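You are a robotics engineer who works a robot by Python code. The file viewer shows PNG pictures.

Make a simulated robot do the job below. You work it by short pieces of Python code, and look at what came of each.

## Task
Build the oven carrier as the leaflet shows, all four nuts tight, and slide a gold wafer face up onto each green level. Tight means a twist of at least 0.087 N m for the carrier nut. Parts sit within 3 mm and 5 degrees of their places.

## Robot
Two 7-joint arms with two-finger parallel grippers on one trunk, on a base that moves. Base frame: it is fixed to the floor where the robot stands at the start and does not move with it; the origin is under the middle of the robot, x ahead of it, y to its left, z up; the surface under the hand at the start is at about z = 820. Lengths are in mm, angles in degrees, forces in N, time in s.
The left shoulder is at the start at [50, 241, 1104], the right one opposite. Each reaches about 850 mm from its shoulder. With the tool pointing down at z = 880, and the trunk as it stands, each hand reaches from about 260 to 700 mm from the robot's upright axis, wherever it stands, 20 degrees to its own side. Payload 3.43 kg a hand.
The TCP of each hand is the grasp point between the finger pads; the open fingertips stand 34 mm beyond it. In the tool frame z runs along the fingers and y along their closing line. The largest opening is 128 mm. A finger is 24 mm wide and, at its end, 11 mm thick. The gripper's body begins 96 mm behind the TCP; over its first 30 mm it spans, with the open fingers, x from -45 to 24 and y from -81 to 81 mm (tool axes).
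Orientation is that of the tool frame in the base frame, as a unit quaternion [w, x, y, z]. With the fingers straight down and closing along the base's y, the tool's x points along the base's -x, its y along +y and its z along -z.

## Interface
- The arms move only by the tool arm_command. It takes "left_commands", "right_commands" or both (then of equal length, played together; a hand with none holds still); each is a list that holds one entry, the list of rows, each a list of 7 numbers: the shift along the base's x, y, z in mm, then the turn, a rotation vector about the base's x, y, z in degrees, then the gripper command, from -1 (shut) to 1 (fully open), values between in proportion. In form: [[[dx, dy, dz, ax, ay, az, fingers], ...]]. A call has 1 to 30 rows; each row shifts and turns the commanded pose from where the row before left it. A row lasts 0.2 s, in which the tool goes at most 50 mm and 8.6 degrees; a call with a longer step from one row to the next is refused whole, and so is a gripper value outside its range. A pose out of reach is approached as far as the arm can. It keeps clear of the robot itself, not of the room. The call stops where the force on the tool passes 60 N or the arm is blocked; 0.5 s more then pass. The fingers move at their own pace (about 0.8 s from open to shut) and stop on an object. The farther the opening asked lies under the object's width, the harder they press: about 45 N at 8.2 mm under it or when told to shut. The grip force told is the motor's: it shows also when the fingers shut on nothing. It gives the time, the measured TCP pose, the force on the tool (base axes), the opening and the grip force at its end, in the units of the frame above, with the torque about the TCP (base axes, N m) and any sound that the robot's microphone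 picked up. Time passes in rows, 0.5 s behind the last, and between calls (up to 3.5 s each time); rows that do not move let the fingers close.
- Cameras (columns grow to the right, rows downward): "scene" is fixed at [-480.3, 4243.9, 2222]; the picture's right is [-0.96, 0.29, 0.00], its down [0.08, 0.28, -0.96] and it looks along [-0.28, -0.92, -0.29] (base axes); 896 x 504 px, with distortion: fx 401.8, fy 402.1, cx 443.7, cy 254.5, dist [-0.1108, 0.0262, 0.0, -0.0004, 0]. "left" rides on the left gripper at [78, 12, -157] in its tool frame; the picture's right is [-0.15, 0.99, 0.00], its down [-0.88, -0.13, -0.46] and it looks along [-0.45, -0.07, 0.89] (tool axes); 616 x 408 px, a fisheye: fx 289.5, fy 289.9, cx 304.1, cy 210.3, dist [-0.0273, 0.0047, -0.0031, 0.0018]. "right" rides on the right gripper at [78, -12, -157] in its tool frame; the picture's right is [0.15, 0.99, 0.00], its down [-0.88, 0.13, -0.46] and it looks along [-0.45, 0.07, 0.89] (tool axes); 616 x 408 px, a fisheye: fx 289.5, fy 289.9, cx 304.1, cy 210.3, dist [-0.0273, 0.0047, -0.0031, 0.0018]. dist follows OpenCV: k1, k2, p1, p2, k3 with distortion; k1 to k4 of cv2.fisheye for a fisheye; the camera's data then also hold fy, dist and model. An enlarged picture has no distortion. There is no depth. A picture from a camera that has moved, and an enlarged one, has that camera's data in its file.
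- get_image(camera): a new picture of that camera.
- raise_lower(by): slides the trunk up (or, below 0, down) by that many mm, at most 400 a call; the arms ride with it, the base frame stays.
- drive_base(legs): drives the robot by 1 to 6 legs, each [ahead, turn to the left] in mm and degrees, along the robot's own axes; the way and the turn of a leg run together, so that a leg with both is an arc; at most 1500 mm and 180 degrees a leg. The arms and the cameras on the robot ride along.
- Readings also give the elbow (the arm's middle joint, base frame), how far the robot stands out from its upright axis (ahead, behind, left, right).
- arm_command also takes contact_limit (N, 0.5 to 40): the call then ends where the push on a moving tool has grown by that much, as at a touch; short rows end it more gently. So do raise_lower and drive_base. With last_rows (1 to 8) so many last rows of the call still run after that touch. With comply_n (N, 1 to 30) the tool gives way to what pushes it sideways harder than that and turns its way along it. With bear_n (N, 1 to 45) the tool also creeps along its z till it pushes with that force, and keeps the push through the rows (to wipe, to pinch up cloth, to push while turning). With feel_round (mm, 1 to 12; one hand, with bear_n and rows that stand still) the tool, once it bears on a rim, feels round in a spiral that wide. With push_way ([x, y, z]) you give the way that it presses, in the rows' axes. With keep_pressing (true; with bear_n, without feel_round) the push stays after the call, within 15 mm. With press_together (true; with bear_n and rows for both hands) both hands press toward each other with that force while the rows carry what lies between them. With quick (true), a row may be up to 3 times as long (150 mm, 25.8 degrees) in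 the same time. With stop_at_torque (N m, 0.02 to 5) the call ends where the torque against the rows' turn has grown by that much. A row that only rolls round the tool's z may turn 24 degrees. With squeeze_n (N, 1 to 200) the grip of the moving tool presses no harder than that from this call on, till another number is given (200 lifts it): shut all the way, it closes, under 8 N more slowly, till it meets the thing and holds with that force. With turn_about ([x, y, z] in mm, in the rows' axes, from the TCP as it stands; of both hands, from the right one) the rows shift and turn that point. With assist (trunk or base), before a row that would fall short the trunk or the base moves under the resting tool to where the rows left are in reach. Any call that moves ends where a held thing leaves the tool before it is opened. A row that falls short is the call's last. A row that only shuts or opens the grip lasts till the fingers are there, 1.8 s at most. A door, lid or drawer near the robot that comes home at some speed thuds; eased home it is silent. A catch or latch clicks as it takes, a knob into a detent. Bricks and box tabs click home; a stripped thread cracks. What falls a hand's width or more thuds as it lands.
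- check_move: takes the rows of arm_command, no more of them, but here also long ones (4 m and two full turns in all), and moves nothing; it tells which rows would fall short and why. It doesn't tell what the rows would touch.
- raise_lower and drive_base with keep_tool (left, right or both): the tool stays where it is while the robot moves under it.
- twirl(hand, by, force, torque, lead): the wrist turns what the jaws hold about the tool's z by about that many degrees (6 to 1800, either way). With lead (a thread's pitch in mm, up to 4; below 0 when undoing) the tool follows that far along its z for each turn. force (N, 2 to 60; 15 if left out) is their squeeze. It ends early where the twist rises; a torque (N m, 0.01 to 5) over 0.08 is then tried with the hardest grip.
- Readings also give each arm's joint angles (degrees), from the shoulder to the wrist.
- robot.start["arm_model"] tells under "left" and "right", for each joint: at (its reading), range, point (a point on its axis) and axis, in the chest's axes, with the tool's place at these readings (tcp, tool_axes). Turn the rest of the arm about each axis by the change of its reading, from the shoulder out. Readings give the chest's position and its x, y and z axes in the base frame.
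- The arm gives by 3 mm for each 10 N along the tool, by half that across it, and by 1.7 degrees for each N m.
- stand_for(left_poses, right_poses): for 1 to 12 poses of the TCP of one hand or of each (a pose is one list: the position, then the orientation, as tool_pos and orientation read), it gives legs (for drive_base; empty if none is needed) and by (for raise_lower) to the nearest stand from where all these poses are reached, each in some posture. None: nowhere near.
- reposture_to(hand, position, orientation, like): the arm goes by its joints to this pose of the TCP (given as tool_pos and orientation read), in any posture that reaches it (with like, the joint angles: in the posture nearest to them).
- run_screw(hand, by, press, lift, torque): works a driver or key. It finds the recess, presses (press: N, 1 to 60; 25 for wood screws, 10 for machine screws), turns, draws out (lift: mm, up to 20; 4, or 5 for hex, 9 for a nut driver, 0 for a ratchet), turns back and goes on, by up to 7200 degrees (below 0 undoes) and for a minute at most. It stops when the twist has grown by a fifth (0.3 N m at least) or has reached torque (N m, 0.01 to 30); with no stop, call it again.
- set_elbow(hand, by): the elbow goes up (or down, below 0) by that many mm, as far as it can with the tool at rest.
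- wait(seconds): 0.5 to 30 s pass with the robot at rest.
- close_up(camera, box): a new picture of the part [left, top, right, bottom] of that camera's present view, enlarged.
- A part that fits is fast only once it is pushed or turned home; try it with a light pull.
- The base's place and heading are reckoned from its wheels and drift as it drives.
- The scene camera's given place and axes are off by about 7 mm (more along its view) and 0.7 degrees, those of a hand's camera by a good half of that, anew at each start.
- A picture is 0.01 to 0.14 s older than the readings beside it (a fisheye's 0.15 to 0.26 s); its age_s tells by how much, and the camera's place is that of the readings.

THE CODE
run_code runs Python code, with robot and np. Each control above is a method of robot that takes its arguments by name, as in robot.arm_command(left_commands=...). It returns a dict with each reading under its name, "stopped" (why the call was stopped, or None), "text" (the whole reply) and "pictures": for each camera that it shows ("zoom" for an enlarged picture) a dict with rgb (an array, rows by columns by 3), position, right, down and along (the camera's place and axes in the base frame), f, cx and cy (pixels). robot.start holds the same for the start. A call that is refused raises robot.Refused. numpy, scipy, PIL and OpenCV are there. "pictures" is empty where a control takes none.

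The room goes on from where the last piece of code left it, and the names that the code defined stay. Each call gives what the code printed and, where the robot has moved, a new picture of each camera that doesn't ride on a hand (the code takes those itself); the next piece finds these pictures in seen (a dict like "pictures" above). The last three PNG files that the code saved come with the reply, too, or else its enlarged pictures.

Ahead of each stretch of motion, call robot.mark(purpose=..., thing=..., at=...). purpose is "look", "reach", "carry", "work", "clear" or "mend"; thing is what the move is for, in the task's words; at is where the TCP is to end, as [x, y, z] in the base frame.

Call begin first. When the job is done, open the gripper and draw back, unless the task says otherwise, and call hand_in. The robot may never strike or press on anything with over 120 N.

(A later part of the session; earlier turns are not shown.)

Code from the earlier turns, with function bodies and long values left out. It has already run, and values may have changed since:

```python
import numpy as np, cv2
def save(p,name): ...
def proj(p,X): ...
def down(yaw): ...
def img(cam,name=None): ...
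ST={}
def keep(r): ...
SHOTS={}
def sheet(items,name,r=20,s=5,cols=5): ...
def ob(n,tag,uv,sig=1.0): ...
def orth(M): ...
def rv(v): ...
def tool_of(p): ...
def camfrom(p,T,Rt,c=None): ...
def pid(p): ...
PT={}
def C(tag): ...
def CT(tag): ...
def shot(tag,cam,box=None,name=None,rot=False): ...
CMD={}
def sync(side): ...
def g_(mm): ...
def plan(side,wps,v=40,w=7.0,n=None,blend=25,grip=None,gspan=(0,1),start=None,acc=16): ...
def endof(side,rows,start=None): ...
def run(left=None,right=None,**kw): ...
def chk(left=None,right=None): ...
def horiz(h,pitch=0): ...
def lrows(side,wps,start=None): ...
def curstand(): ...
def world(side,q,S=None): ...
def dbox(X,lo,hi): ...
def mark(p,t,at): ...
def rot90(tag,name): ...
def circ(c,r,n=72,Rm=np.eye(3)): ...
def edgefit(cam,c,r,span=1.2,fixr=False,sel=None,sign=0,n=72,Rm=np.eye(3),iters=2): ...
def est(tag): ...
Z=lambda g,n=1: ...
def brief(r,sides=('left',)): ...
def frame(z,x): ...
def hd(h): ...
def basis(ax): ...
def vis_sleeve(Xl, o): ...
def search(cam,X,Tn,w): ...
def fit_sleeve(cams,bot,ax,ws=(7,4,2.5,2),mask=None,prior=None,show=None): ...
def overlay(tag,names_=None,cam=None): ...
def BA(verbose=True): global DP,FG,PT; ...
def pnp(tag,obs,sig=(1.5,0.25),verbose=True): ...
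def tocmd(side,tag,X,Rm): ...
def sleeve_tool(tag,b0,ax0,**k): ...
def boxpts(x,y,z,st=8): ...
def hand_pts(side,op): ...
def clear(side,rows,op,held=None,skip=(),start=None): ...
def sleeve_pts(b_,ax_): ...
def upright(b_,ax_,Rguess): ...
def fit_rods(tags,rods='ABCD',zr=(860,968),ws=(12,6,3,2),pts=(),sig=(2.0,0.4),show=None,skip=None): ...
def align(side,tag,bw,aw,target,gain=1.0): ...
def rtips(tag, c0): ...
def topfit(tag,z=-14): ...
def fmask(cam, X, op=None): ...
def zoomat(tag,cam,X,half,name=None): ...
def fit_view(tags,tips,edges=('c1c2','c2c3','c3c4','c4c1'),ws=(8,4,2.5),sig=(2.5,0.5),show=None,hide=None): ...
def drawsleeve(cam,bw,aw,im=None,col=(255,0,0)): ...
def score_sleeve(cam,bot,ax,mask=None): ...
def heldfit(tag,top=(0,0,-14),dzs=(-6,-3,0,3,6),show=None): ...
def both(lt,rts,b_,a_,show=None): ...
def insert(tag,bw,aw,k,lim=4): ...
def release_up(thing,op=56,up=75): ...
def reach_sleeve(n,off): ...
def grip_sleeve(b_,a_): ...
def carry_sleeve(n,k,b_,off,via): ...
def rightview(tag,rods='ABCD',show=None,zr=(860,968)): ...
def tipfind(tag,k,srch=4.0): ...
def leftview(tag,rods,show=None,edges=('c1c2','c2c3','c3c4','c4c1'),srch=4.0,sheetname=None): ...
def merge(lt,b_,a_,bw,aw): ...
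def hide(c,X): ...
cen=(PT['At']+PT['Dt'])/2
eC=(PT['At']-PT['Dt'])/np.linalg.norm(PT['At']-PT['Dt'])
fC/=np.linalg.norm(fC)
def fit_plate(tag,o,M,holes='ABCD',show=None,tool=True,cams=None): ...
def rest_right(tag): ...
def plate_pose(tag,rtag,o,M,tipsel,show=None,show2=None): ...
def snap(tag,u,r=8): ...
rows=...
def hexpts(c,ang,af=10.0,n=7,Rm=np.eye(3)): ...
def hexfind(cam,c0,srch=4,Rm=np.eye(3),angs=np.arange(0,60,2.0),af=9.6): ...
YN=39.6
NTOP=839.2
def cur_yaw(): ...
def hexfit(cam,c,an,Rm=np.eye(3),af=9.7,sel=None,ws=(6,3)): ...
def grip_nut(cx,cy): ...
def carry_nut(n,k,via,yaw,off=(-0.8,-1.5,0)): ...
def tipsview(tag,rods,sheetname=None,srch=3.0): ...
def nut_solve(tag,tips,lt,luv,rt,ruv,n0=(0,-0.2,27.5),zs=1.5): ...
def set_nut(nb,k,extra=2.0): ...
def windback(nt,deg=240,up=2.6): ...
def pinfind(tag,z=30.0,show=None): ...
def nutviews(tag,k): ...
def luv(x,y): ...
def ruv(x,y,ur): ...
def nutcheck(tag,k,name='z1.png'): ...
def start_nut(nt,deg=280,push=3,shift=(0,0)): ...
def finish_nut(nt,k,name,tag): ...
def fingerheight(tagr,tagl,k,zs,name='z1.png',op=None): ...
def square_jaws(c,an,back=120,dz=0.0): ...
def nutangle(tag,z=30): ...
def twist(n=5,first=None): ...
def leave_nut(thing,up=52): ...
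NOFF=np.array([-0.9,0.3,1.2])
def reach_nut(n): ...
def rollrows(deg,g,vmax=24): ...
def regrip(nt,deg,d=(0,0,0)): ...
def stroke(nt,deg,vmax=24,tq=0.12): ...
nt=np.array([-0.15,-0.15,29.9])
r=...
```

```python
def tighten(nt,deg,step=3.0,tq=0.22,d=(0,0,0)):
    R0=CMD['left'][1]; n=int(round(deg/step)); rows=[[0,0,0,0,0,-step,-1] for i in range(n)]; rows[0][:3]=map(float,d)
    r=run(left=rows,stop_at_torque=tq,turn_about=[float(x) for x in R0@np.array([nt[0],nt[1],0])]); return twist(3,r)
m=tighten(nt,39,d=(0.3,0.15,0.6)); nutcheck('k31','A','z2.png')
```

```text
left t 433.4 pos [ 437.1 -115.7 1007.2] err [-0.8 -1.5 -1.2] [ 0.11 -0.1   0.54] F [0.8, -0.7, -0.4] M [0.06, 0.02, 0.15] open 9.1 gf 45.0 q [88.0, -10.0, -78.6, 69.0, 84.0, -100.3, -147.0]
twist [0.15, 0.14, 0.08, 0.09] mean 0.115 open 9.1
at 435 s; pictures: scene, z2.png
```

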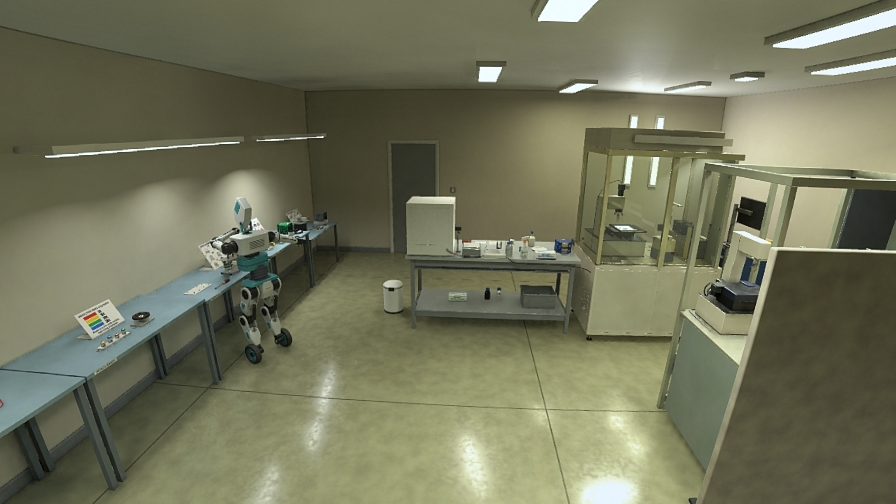

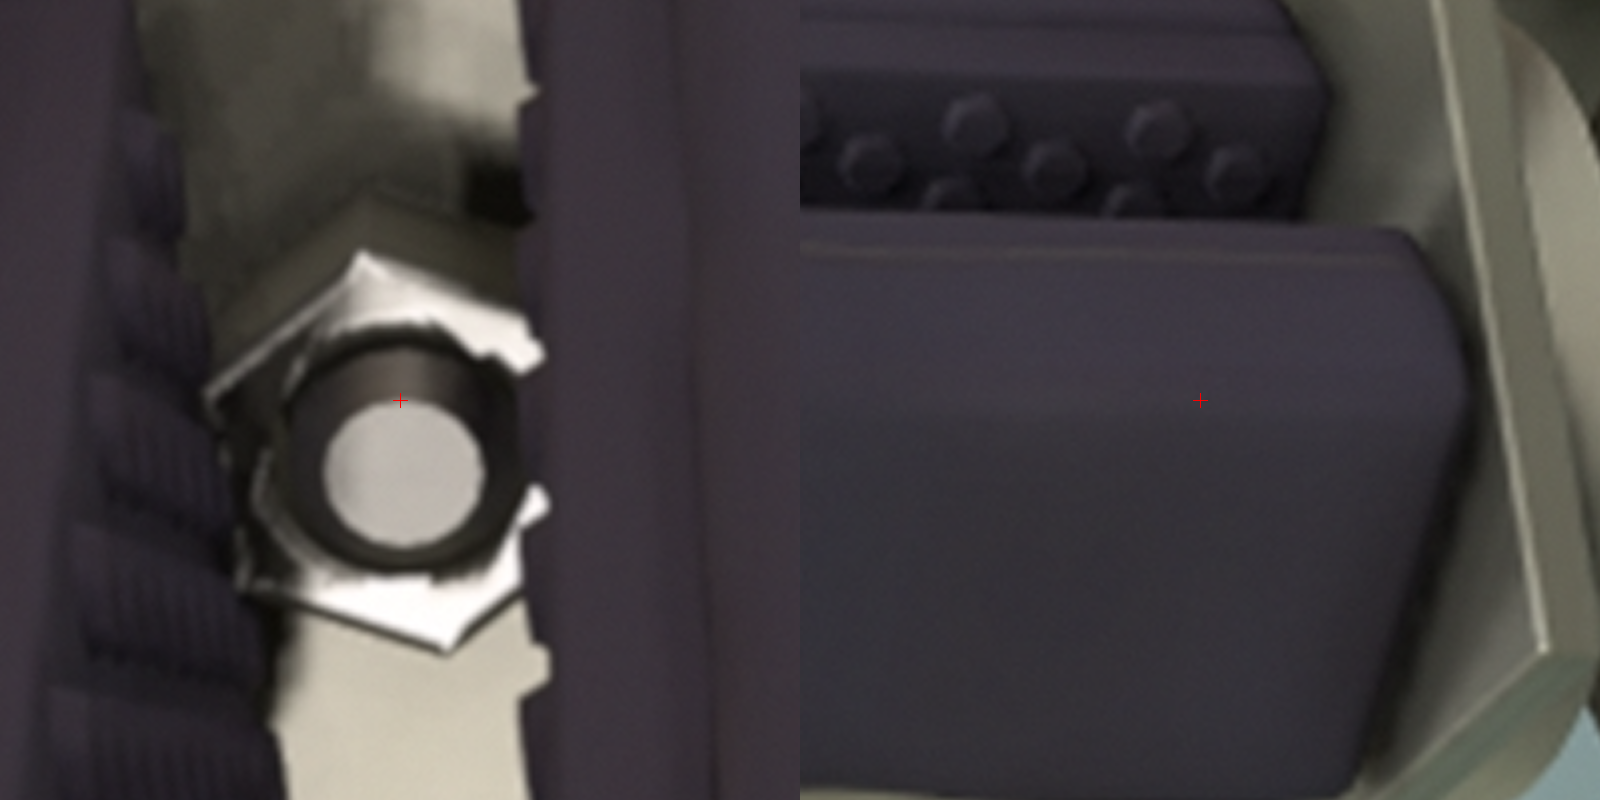

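```python
fingerheight('k31r','k31z','A',(971,971.7,972.4),'z1.png')
fingerheight('k29r','k29z','A',(972,972.7,973.4),'z2.png')
c=C('k29r'); print([ (z,((proj(c,np.r_[PT['At'][:2],z])-proj(c,PT['At']))*4+[1200,400]).round(0)) for z in (977.5,976.7,972,971.1)])
# plate top from its near corner and edges
pc=cen+eC*99.8+fC*(-17.6); print([(z,((proj(c,np.r_[pc[:2],z])-proj(c,PT['At']))*4+[1200,400]).round(0)) for z in (972,971.5,971)])
```

```text
[(977.5, array([1200.,  400.])), (976.7, array([1218.,  400.])), (972, array([1319.,  403.])), (971.1, array([1338.,  403.]))]
[(972, array([1538.,  642.])), (971.5, array([1549.,  642.])), (971, array([1561.,  642.]))]
at 435 s; pictures: z1.png, z2.png
```

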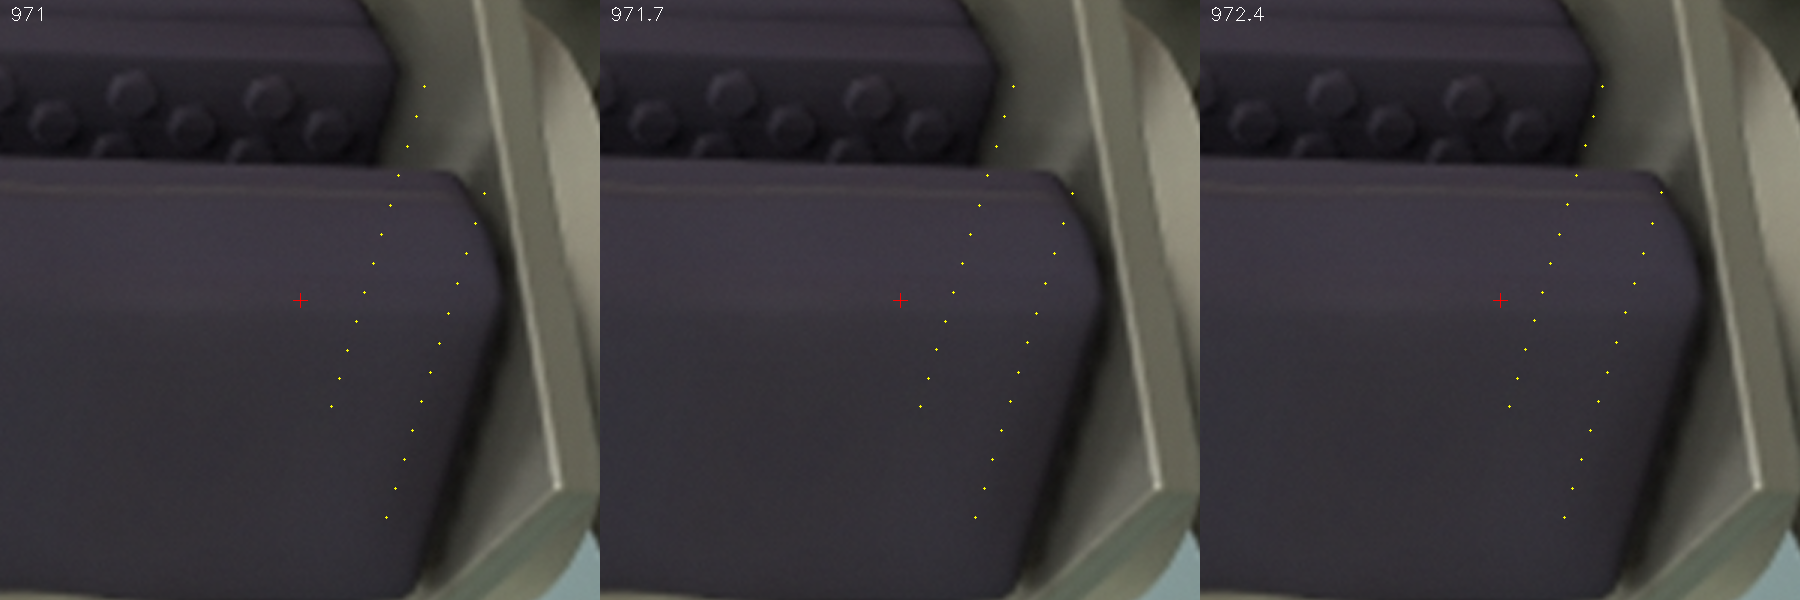

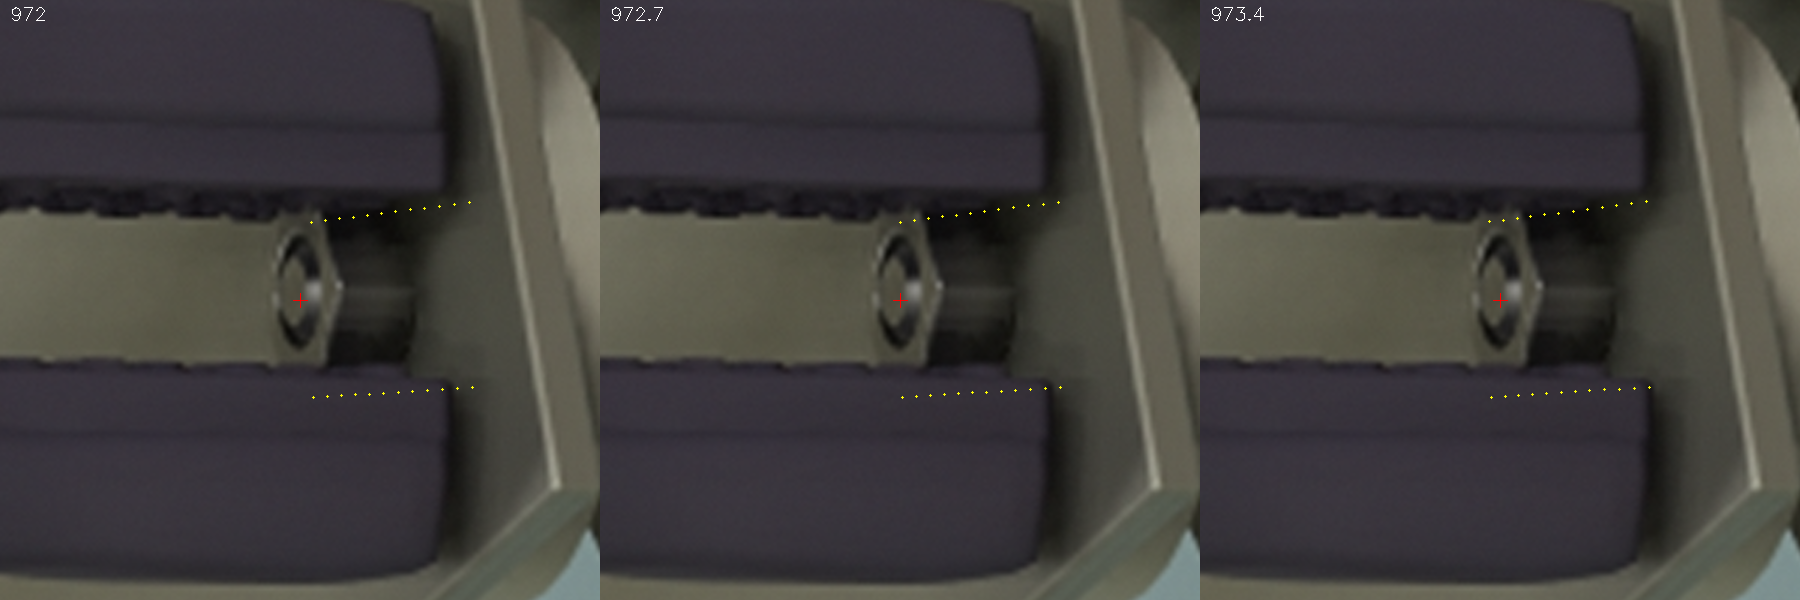

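```python
m=tighten(nt,15,step=2.5,tq=0.25); nutcheck('k32','A','z2.png')
```

```text
left t 436.7 pos [ 436.9 -115.6 1007.1] err [-1.  -1.4 -1.3] [-0.04  0.08  0.26] F [-0.5, -0.1, 1.9] M [0.03, 0.05, 0.21] open 9.1 gf 45.0 q [88.0, -10.0, -78.7, 69.1, 84.0, -100.2, -162.0]
twist [0.21, 0.13, 0.05, 0.1] mean 0.122 open 9.1
at 438 s; pictures: scene, z2.png
```

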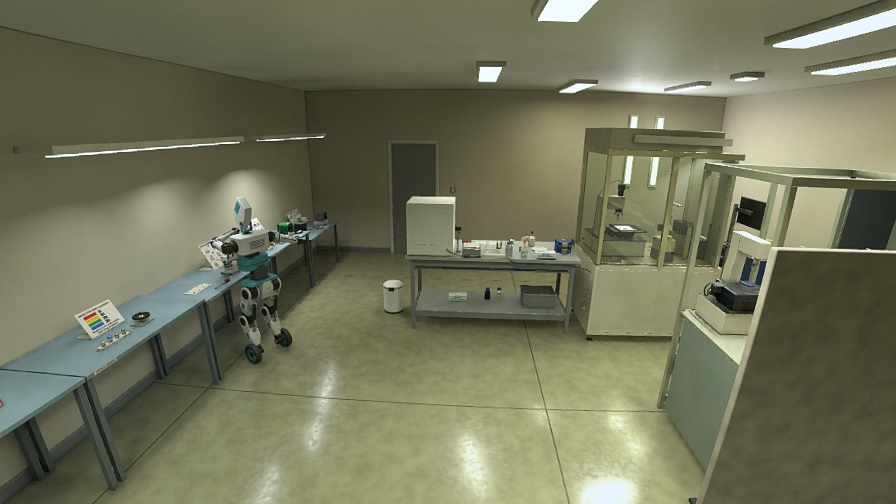

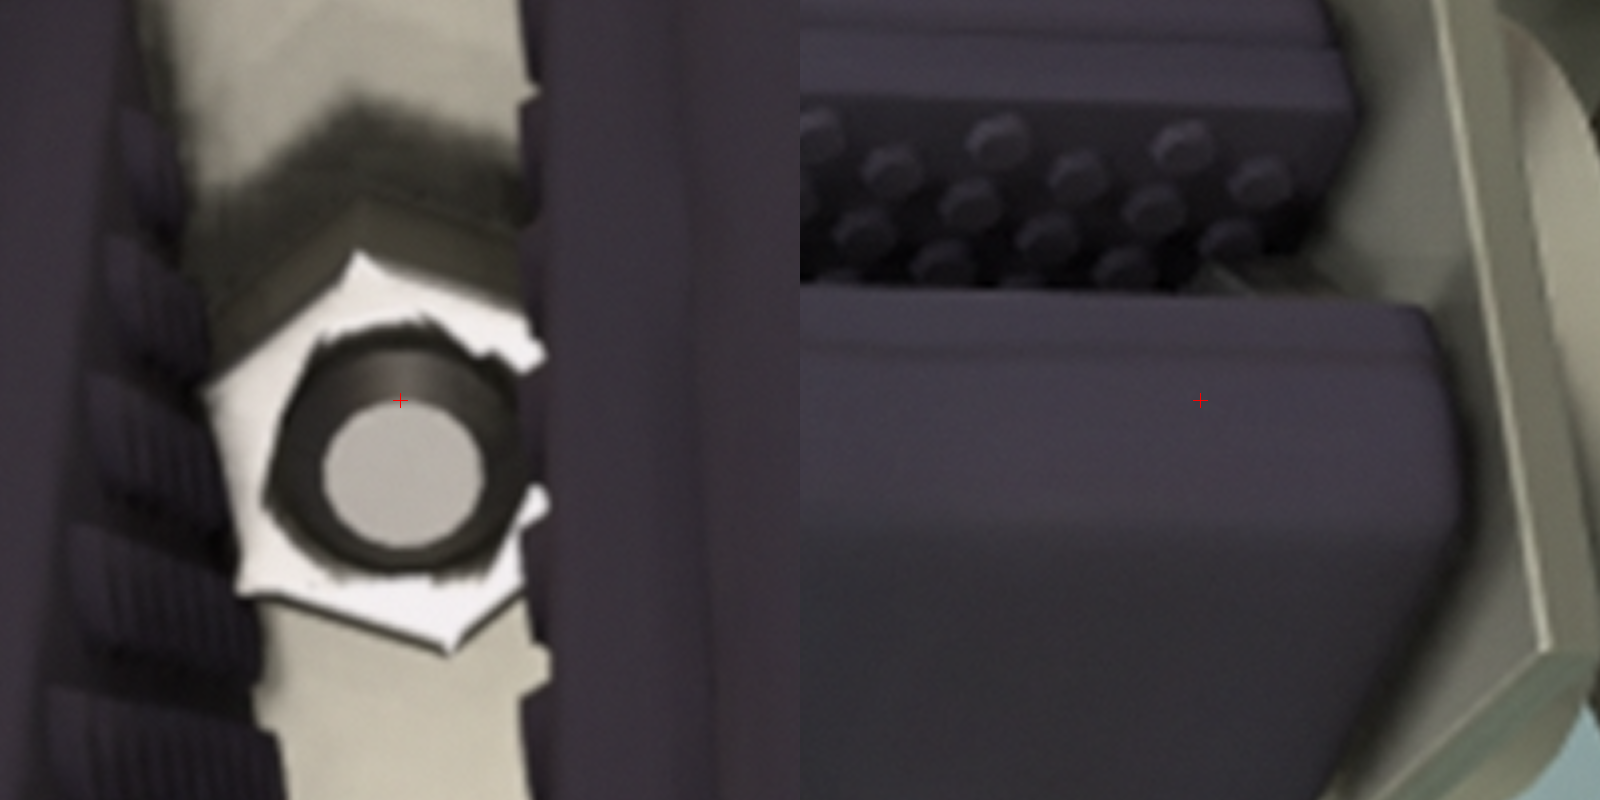

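```python
r=leave_nut('nut 3',up=58); sync('left'); print(cur_yaw())
def reach_nut(n):
    G=np.r_[PT[n][:2],NTOP-5+34]+NOFF; p0,R0=CMD['left']; y0=cur_yaw()
    mark('reach','nut '+n[1],G)
    m1=p0+(G-p0)*0.40; m1[2]=p0[2]; m2=G+[0,0,55]
    # the hand unwinds on the way; the longest roll goes in quick rows
    wp=[(m1,down(y0+(YN-y0)*0.42)),(m1*0.5+m2*0.5,down(y0+(YN-y0)*0.71)),(m2,down(YN)),(G,down(YN))]
    rows=plan('left',wp,v=44,w=8.45,acc=14,blend=30,grip=g_(24),gspan=(0.1,0.4)); q=len(rows)>28
    if q: rows=plan('left',wp,v=44,w=12.5,acc=12,blend=30,grip=g_(24),gspan=(0.1,0.4))
    clear('left',rows,26); print(len(rows),np.abs(np.array(rows)).max(0))
    c_=robot.check_move(left_commands=[lrows('left',wp)]); print(c_['text']); assert c_['text'].startswith('every')
    r=run(left=(rows+Z(g_(24),2))[:30],**({'quick':True} if q else {}))
    img('left'); return r
NOFF=np.array([-0.9,0.3,0.6])
r=reach_nut('n4'); c=pinfind('k33z',show='z1.png')
```

```text
left t 440.7 pos [ 438.4 -115.1 1065.8] err [ 0.5 -0.9 -0.6] [-0.14  0.01  0.26] F [-0.1, -0.1, -0.2] M [-0.01, 0.03, 0.01] open 23.3 gf 0.1 q [96.1, -10.7, -77.8, 66.2, 91.1, -102.6, -162.9]
-285.2520987259013
{('hand', 'table'): (15, 30), ('hand', 'h0'): (25, 5), ('hand', 'h1'): (24, 5), ('hand', 'h2'): (22, 4), ('hand', 'h3'): (21, 4), ('hand', 'h4'): (20, 4), ('hand', 'h5'): (18, 3), ('hand', 'h6'): (18, 3), ('hand', 'h7'): (17, 3)}
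31 [11.871 23.808 25.467  0.002  0.005 12.344  0.625]
every row is in reach
left t 447.2 pos [738.5 489.8 874.3] err [-1.8 -1.1 -1.6] [ 0.32  0.12 -0.45] F [-0.1, 0.3, 0.0] M [0.0, 0.0, 0.02] open 23.8 gf 0.0 q [88.6, 116.1, -105.8, 119.7, 81.8, -75.2, 88.5]
pin [ 1.04 -0.14 30.  ] 1.696 0.014
at 447 s; pictures: scene, z1.png
```

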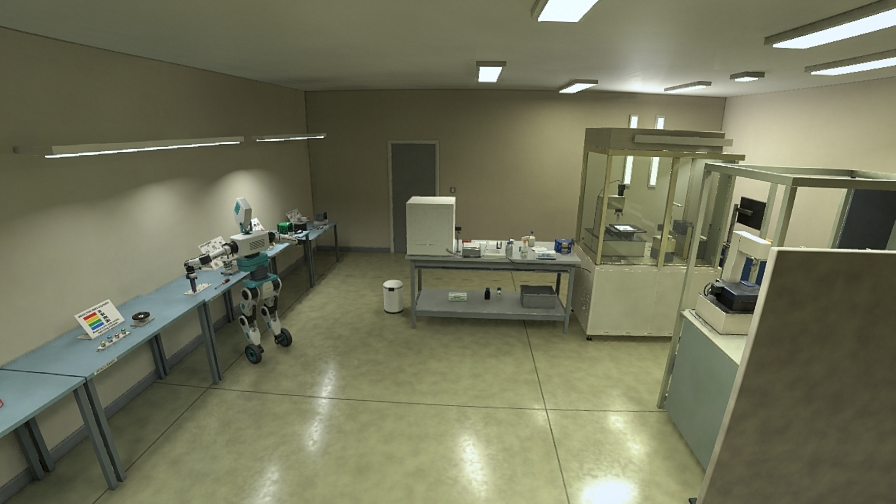

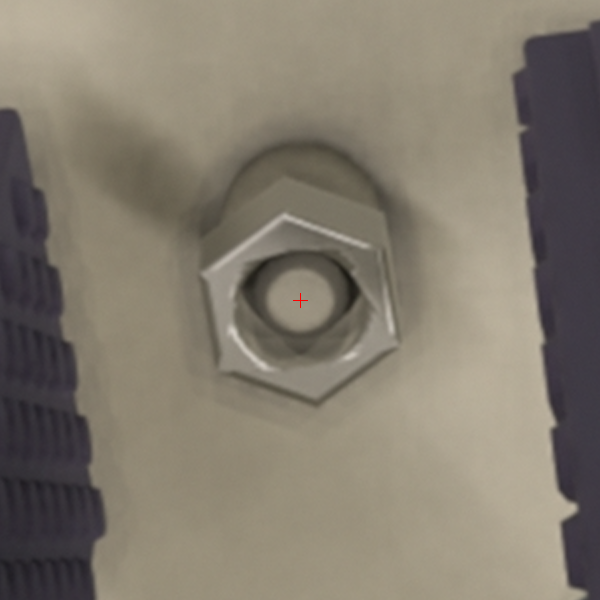

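```python
shot('k33b','left',[258,135,348,225]); ct=CT('k33b'); c,r1,e,n=edgefit(ct,c,1.7,0.5,sign=-1); print(c,r1,e)
o_=ct['position']; k_=1.781/r1; zt_=28.7+179*(k_-1); cx=o_[0]+(c[0]-o_[0])*k_+0.8; cy=o_[1]+(c[1]-o_[1])*k_+0.1; print('nut top',cx,cy,zt_, 'row left',rows[-1] if False else '')
p0,R0=CMD['left']; d=R0@np.array([cx,cy+0.2,zt_-28.6])
r=run(left=[[*map(float,d*0.6),0,0,0,g_(22)],[*map(float,d*0.4),0,0,0,g_(22)]]+Z(g_(22),1)); img('left'); c=pinfind('k33c',show='z1.png')
```

```text
[ 1.044 -0.141 30.   ] 1.6905633822114055 0.01644050711854672
nut top -2.124158208327853 -0.757537189888939 38.275597551972794 row left 
left t 448.1 pos [739.8 491.5 865. ] err [-2.5 -0.3 -1.2] [ 0.28  0.22 -0.45] F [-0.7, -0.2, -1.0] M [0.01, 0.04, 0.05] open 22.5 gf 0.1 q [87.8, 114.8, -108.6, 118.2, 80.7, -71.8, 88.7]
pin [-2.43 -0.19 30.  ] 1.809 0.017
at 448 s; pictures: scene, z1.png
```

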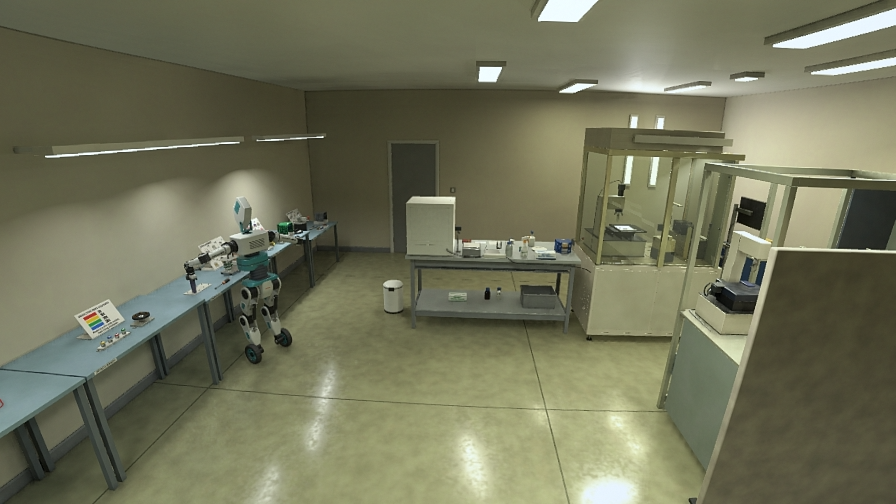

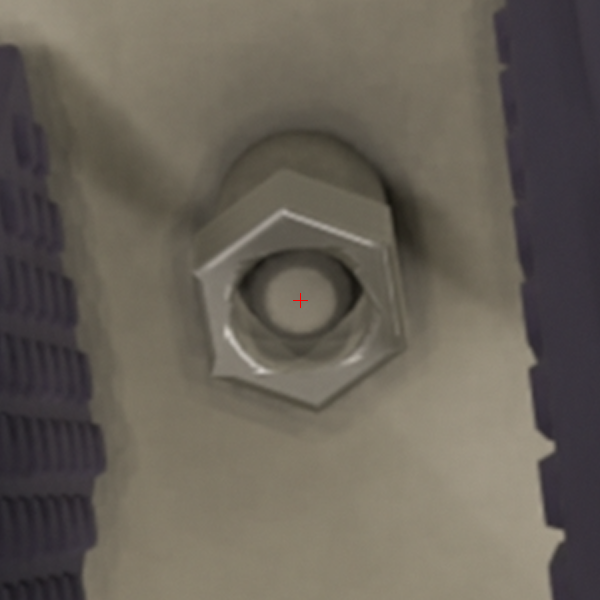

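```python
p0,R0=CMD['left']; d=R0@np.array([-0.43,0.25,-2.3])
r=run(left=[[*map(float,d),0,0,0,g_(16)],[0,0,0,0,0,0,g_(14)],[0,0,0,0,0,0,-1]]+Z(-1,2),squeeze_n=30)
r=carry_nut('n4','C',[(625,80,1050)],38,off=(0.8,0.3,1))
ur=nutviews('k34','C'); tips=tipsview('k34','ABCD','z1.png'); save(SHOTS['k34'],'l.png')
```

```text
left t 449.5 pos [740.9 492.8 868.3] err [-1.5  0.5 -0.2] [-0.12  0.32 -0.45] F [-0.11, -0.11, -0.02] M [0.01, -0.01, -0.01] open 9.2 gf 28.6 q [87.8, 115.2, -108.2, 118.0, 81.4, -71.9, 87.8]
{('hand', 'table'): (16, 0), ('hand', 'C'): (20, 19), ('hand', 'h0'): (21, 19), ('hand', 'h1'): (24, 19), ('hand', 'h2'): (29, 19), ('hand', 'h3'): (36, 19), ('hand', 'h4'): (44, 19)}
every row is in reach 20
left t 454.0 pos [ 575.1  -52.8 1032. ] err [-1.6  0.1 -0.5] [ 0.15 -0.07 -0.19] F [-0.51, 0.11, -0.29] M [0.01, 0.02, -0.01] open 9.2 gf 28.3 q [97.4, 13.2, -88.6, 80.5, 96.6, -94.4, 150.2]
crop centres (292, 420) [312. 308.] tip predicted at [1395.  407.]
A out
B 23.3 0.08; C 21.1 0.13; D 23.5 0.08;
at 454 s; pictures: scene, z2.png, z1.png, l.png
```

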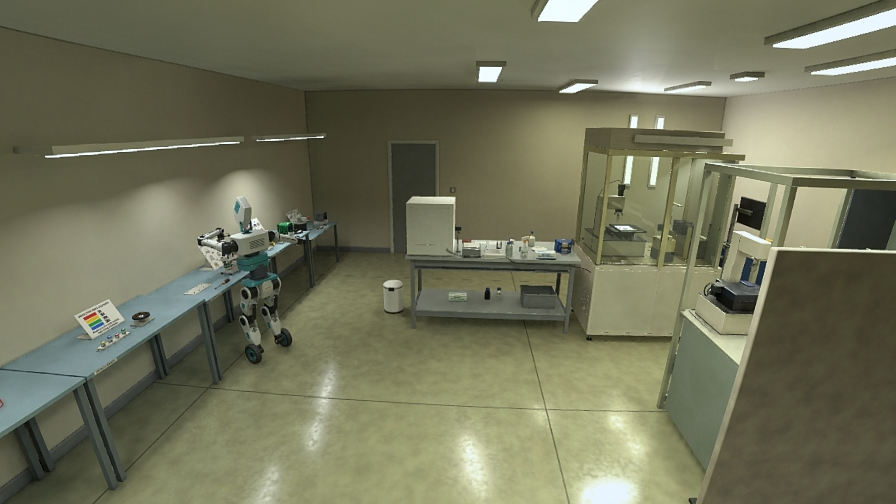

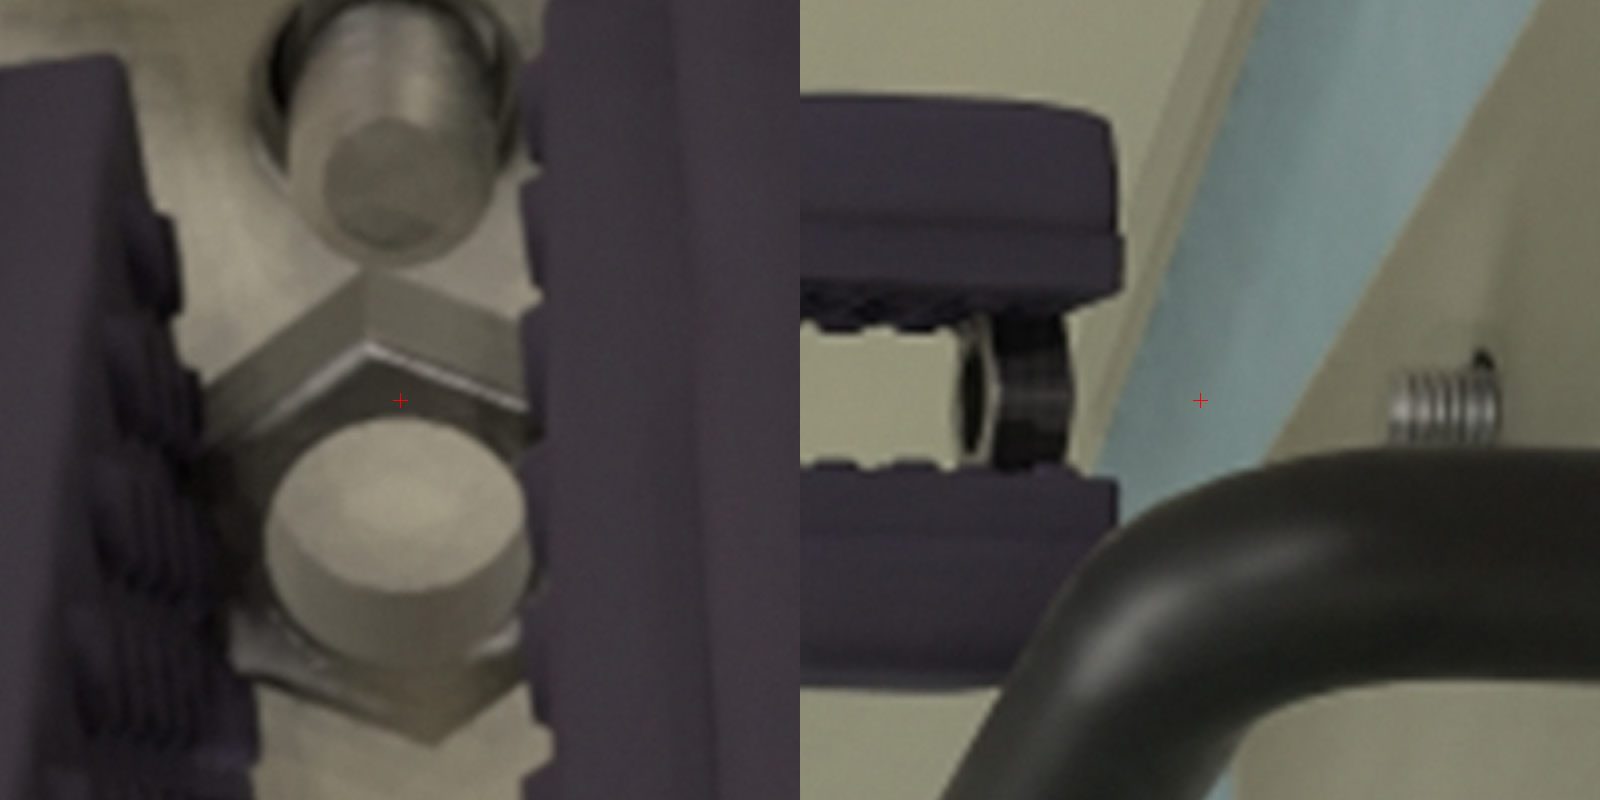

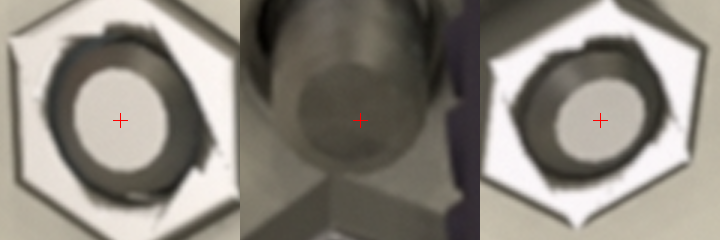

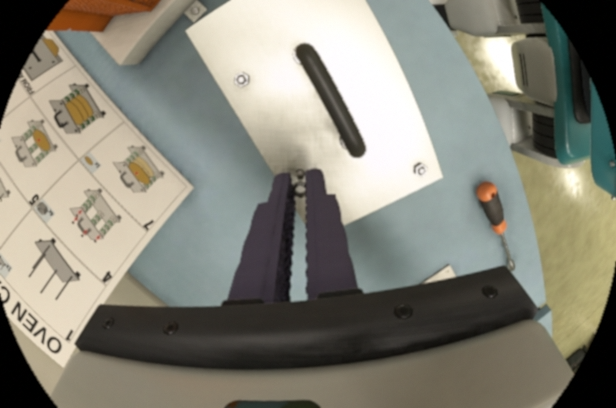

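```python
shot('leaf5','left',[15,25,95,105],'z3.png')
tips=[('k34z','Ct',luv(393,181))]+[t_ for t_ in tips if t_[1]!='Ct']
nt,nb=nut_solve('k34',tips,'k34z',luv(398,541),'k34r',ruv(977,395,ur),n0=(0,-0.2,28.2)); print('bottom - tip',nb-PT['Ct'])
assert np.hypot(*(nb-PT['Ct'])[:2])<2.5
r=set_nut(nb,'C'); img('left'); nutcheck('k35','C')
```

```text
dp [-0.12 -0.41 -0.5   0.08 -0.13 -0.3 ] res [-0.1  0.6  0.6 -0.3 -0.  -0.5 -0.3  0.   0.   1. ] nut in tool [ 0.   -0.19 28.1 ] tool axis [ 0.003  0.005 -1.   ]
bottom - tip [-0.295  0.273 20.61 ]
left t 456.5 pos [ 574.9  -54.1 1008.6] err [-2.1 -0.9 -1.3] [ 0.15 -0.07 -0.19] F [-0.5, 0.5, -0.1] M [0.02, 0.03, -0.05] open 9.2 gf 28.8 q [96.3, 13.4, -90.8, 81.1, 95.9, -91.7, 150.2]
STOP: stopped in row 8 (left hand): the force on the tool changed by as much as was asked; the commanded pose now lies on the row's line, as far along as the tool got ["stopped in row 8 (left hand): the force on the tool changed by as much as was asked; the commanded pose now lies on the row's line, as far along as the tool got"]
at 457 s; pictures: scene, z3.png, z1.png
```

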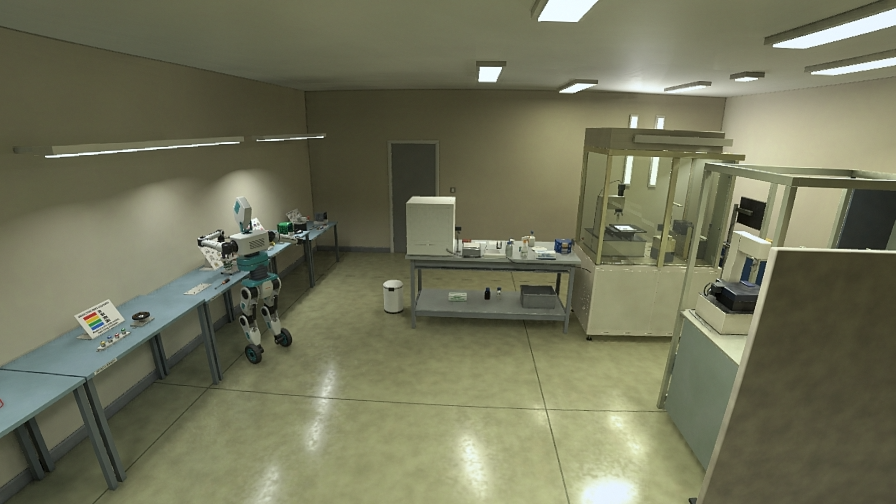

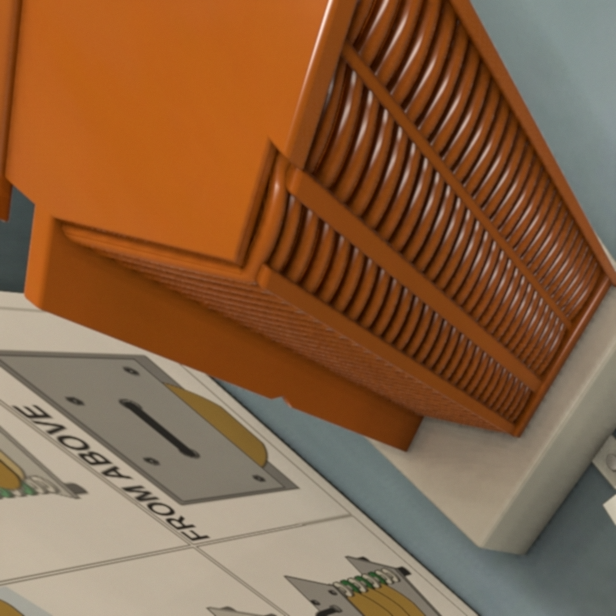

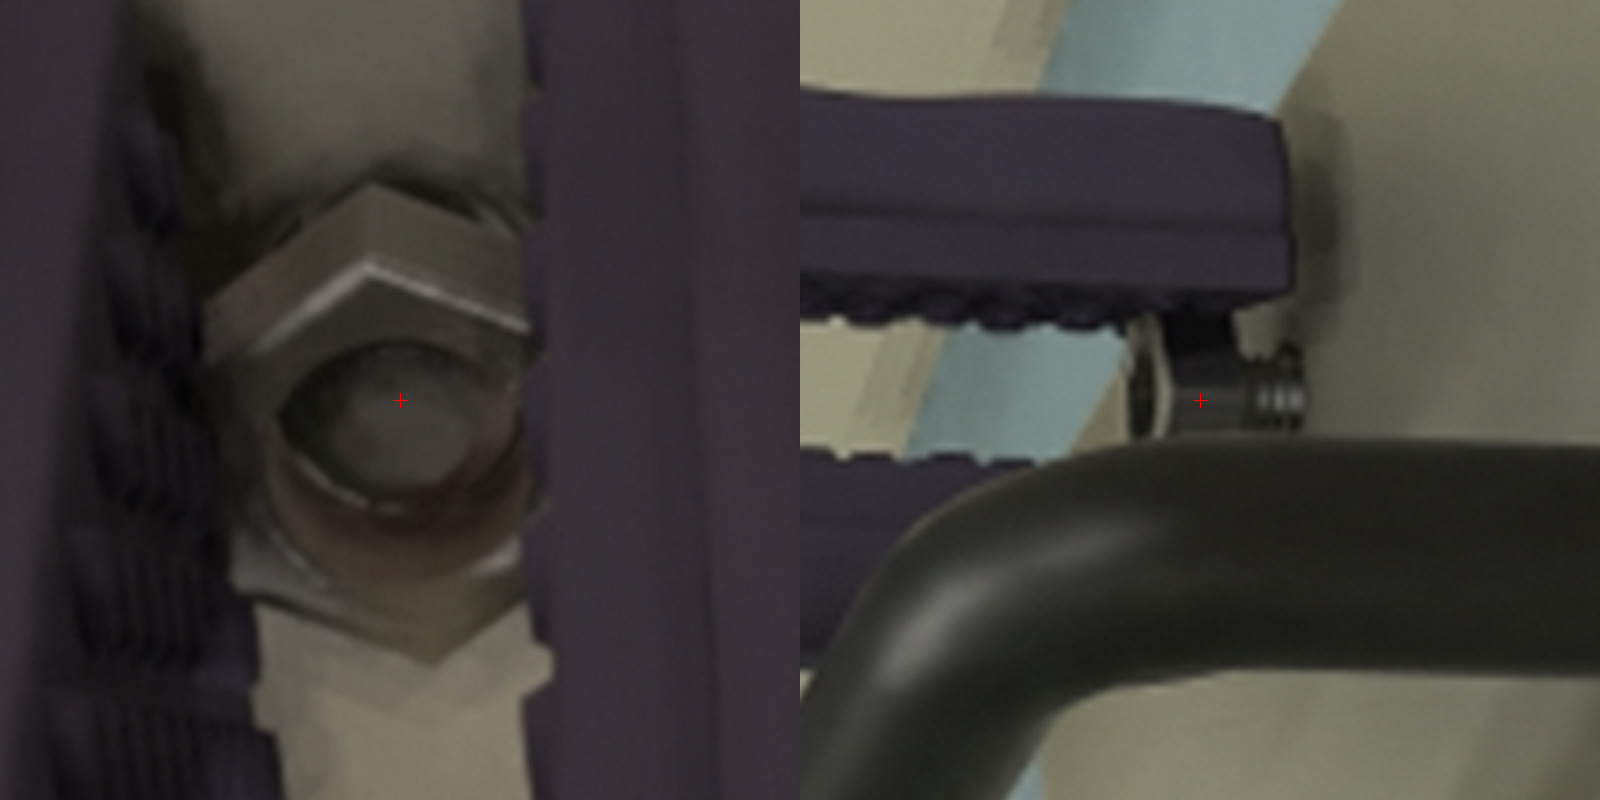

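```python
r=start_nut(nt,deg=300); img('left'); nutcheck('k36','C','z1.png')
mark('work','nut 4 (run down and tighten)',CMD['left'][0]-[0,0,2])
r=regrip(nt,300,d=(0,0,2.7)); img('left'); nutcheck('k37','C','z2.png')
```

```text
left t 460.5 pos [ 575.8  -53.2 1009.1] err [-0.3  0.3 -0.1] [ 0.12 -0.1  -0.42] F [0.05, 2.84, 3.27] M [0.07, -0.04, 0.01] open 9.2 gf 28.2 q [89.1, 12.7, -81.0, 80.9, 87.7, -98.9, -150.0]
left t 465.8 pos [ 574.9  -53.  1010.6] err [-1.1  0.2 -1.1] [0.16 0.32 0.45] F [-0.31, 0.25, 0.5] M [0.03, 0.01, -0.01] open 8.8 gf 45.0 q [84.5, 11.8, -73.9, 81.0, 82.2, -103.9, 149.9]
at 466 s; pictures: scene, z1.png, z2.png
```

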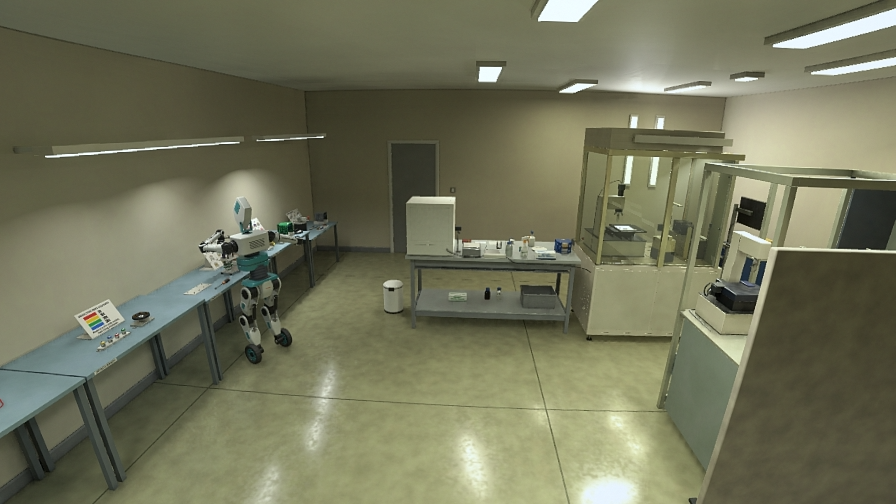

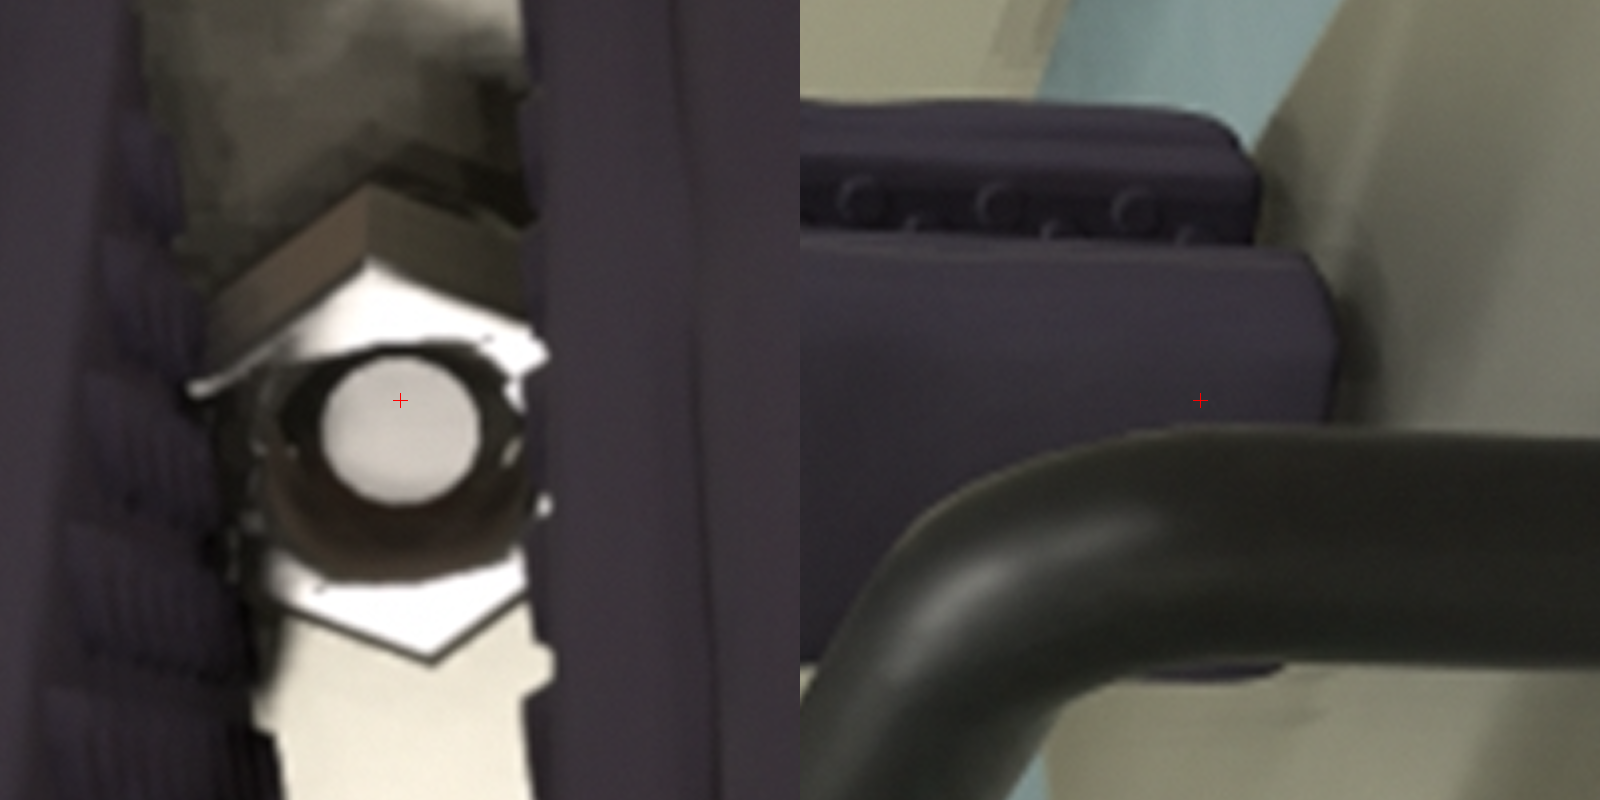

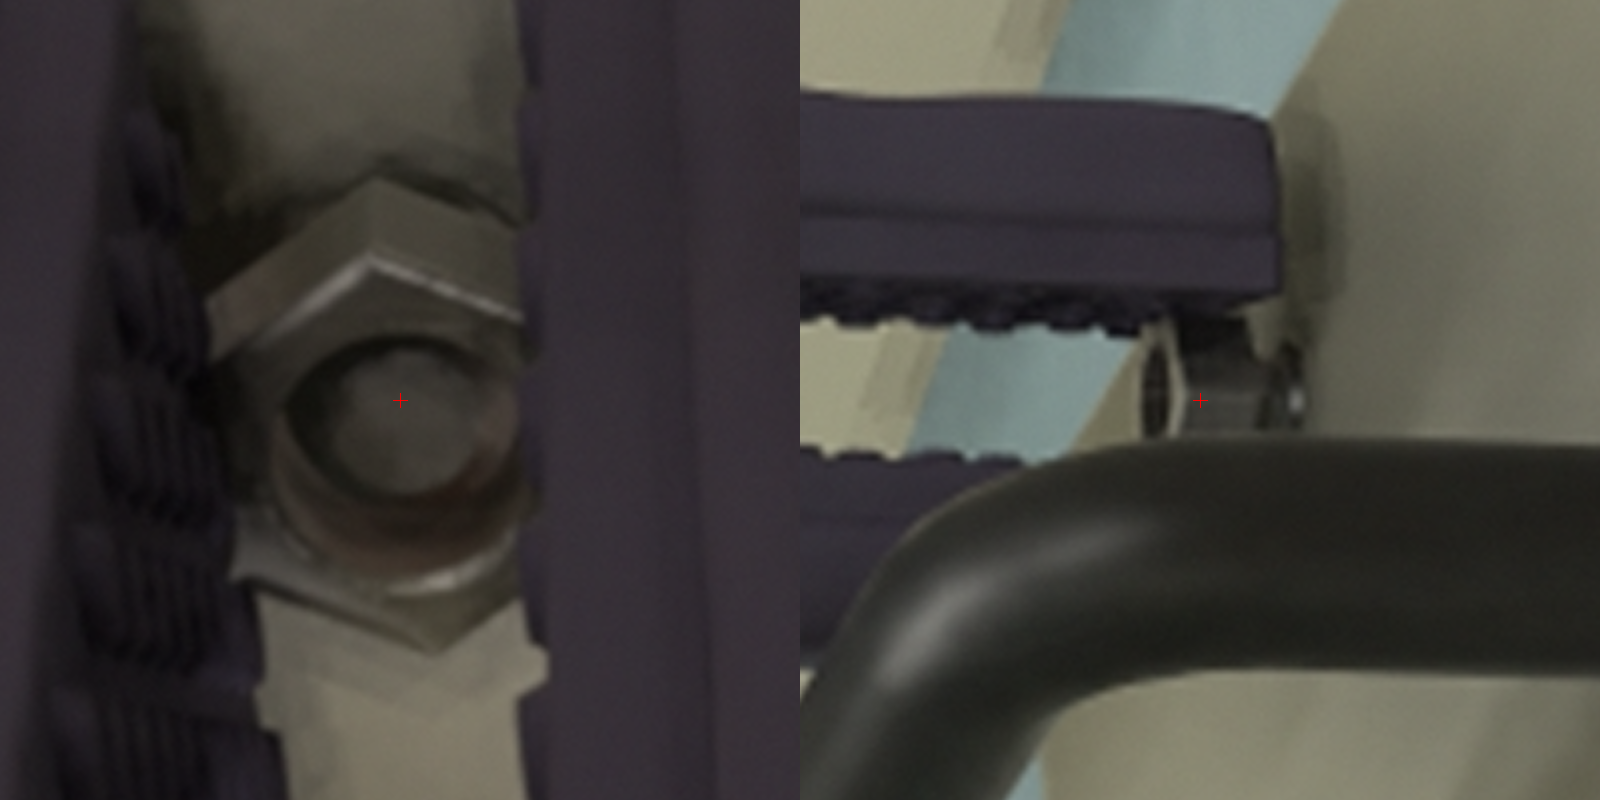

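```python
import inspect
print(ST['left_joint angles'], ST['left_opening'])
mark('work','nut 4',[576,-53,1008])
nt=np.array([-0.3,-0.17,30.0])
r=stroke(nt,300,vmax=22,tq=0.10)
nutcheck('n4c','C')
```

```text
[84.5, 11.8, -73.9, 81.0, 82.2, -103.9, 149.9] 8.8
left t 469.5 pos [ 574.9  -53.8 1008.7] err [-1.1 -0.6 -3. ] [-0.46  0.09  0.34] F [-0.04, 0.16, 1.61] M [-0.02, -0.02, -0.03] open 8.8 gf 44.8 q [86.3, 12.6, -76.6, 81.4, 84.3, -101.6, -149.7]
at 470 s; pictures: scene, z1.png
```

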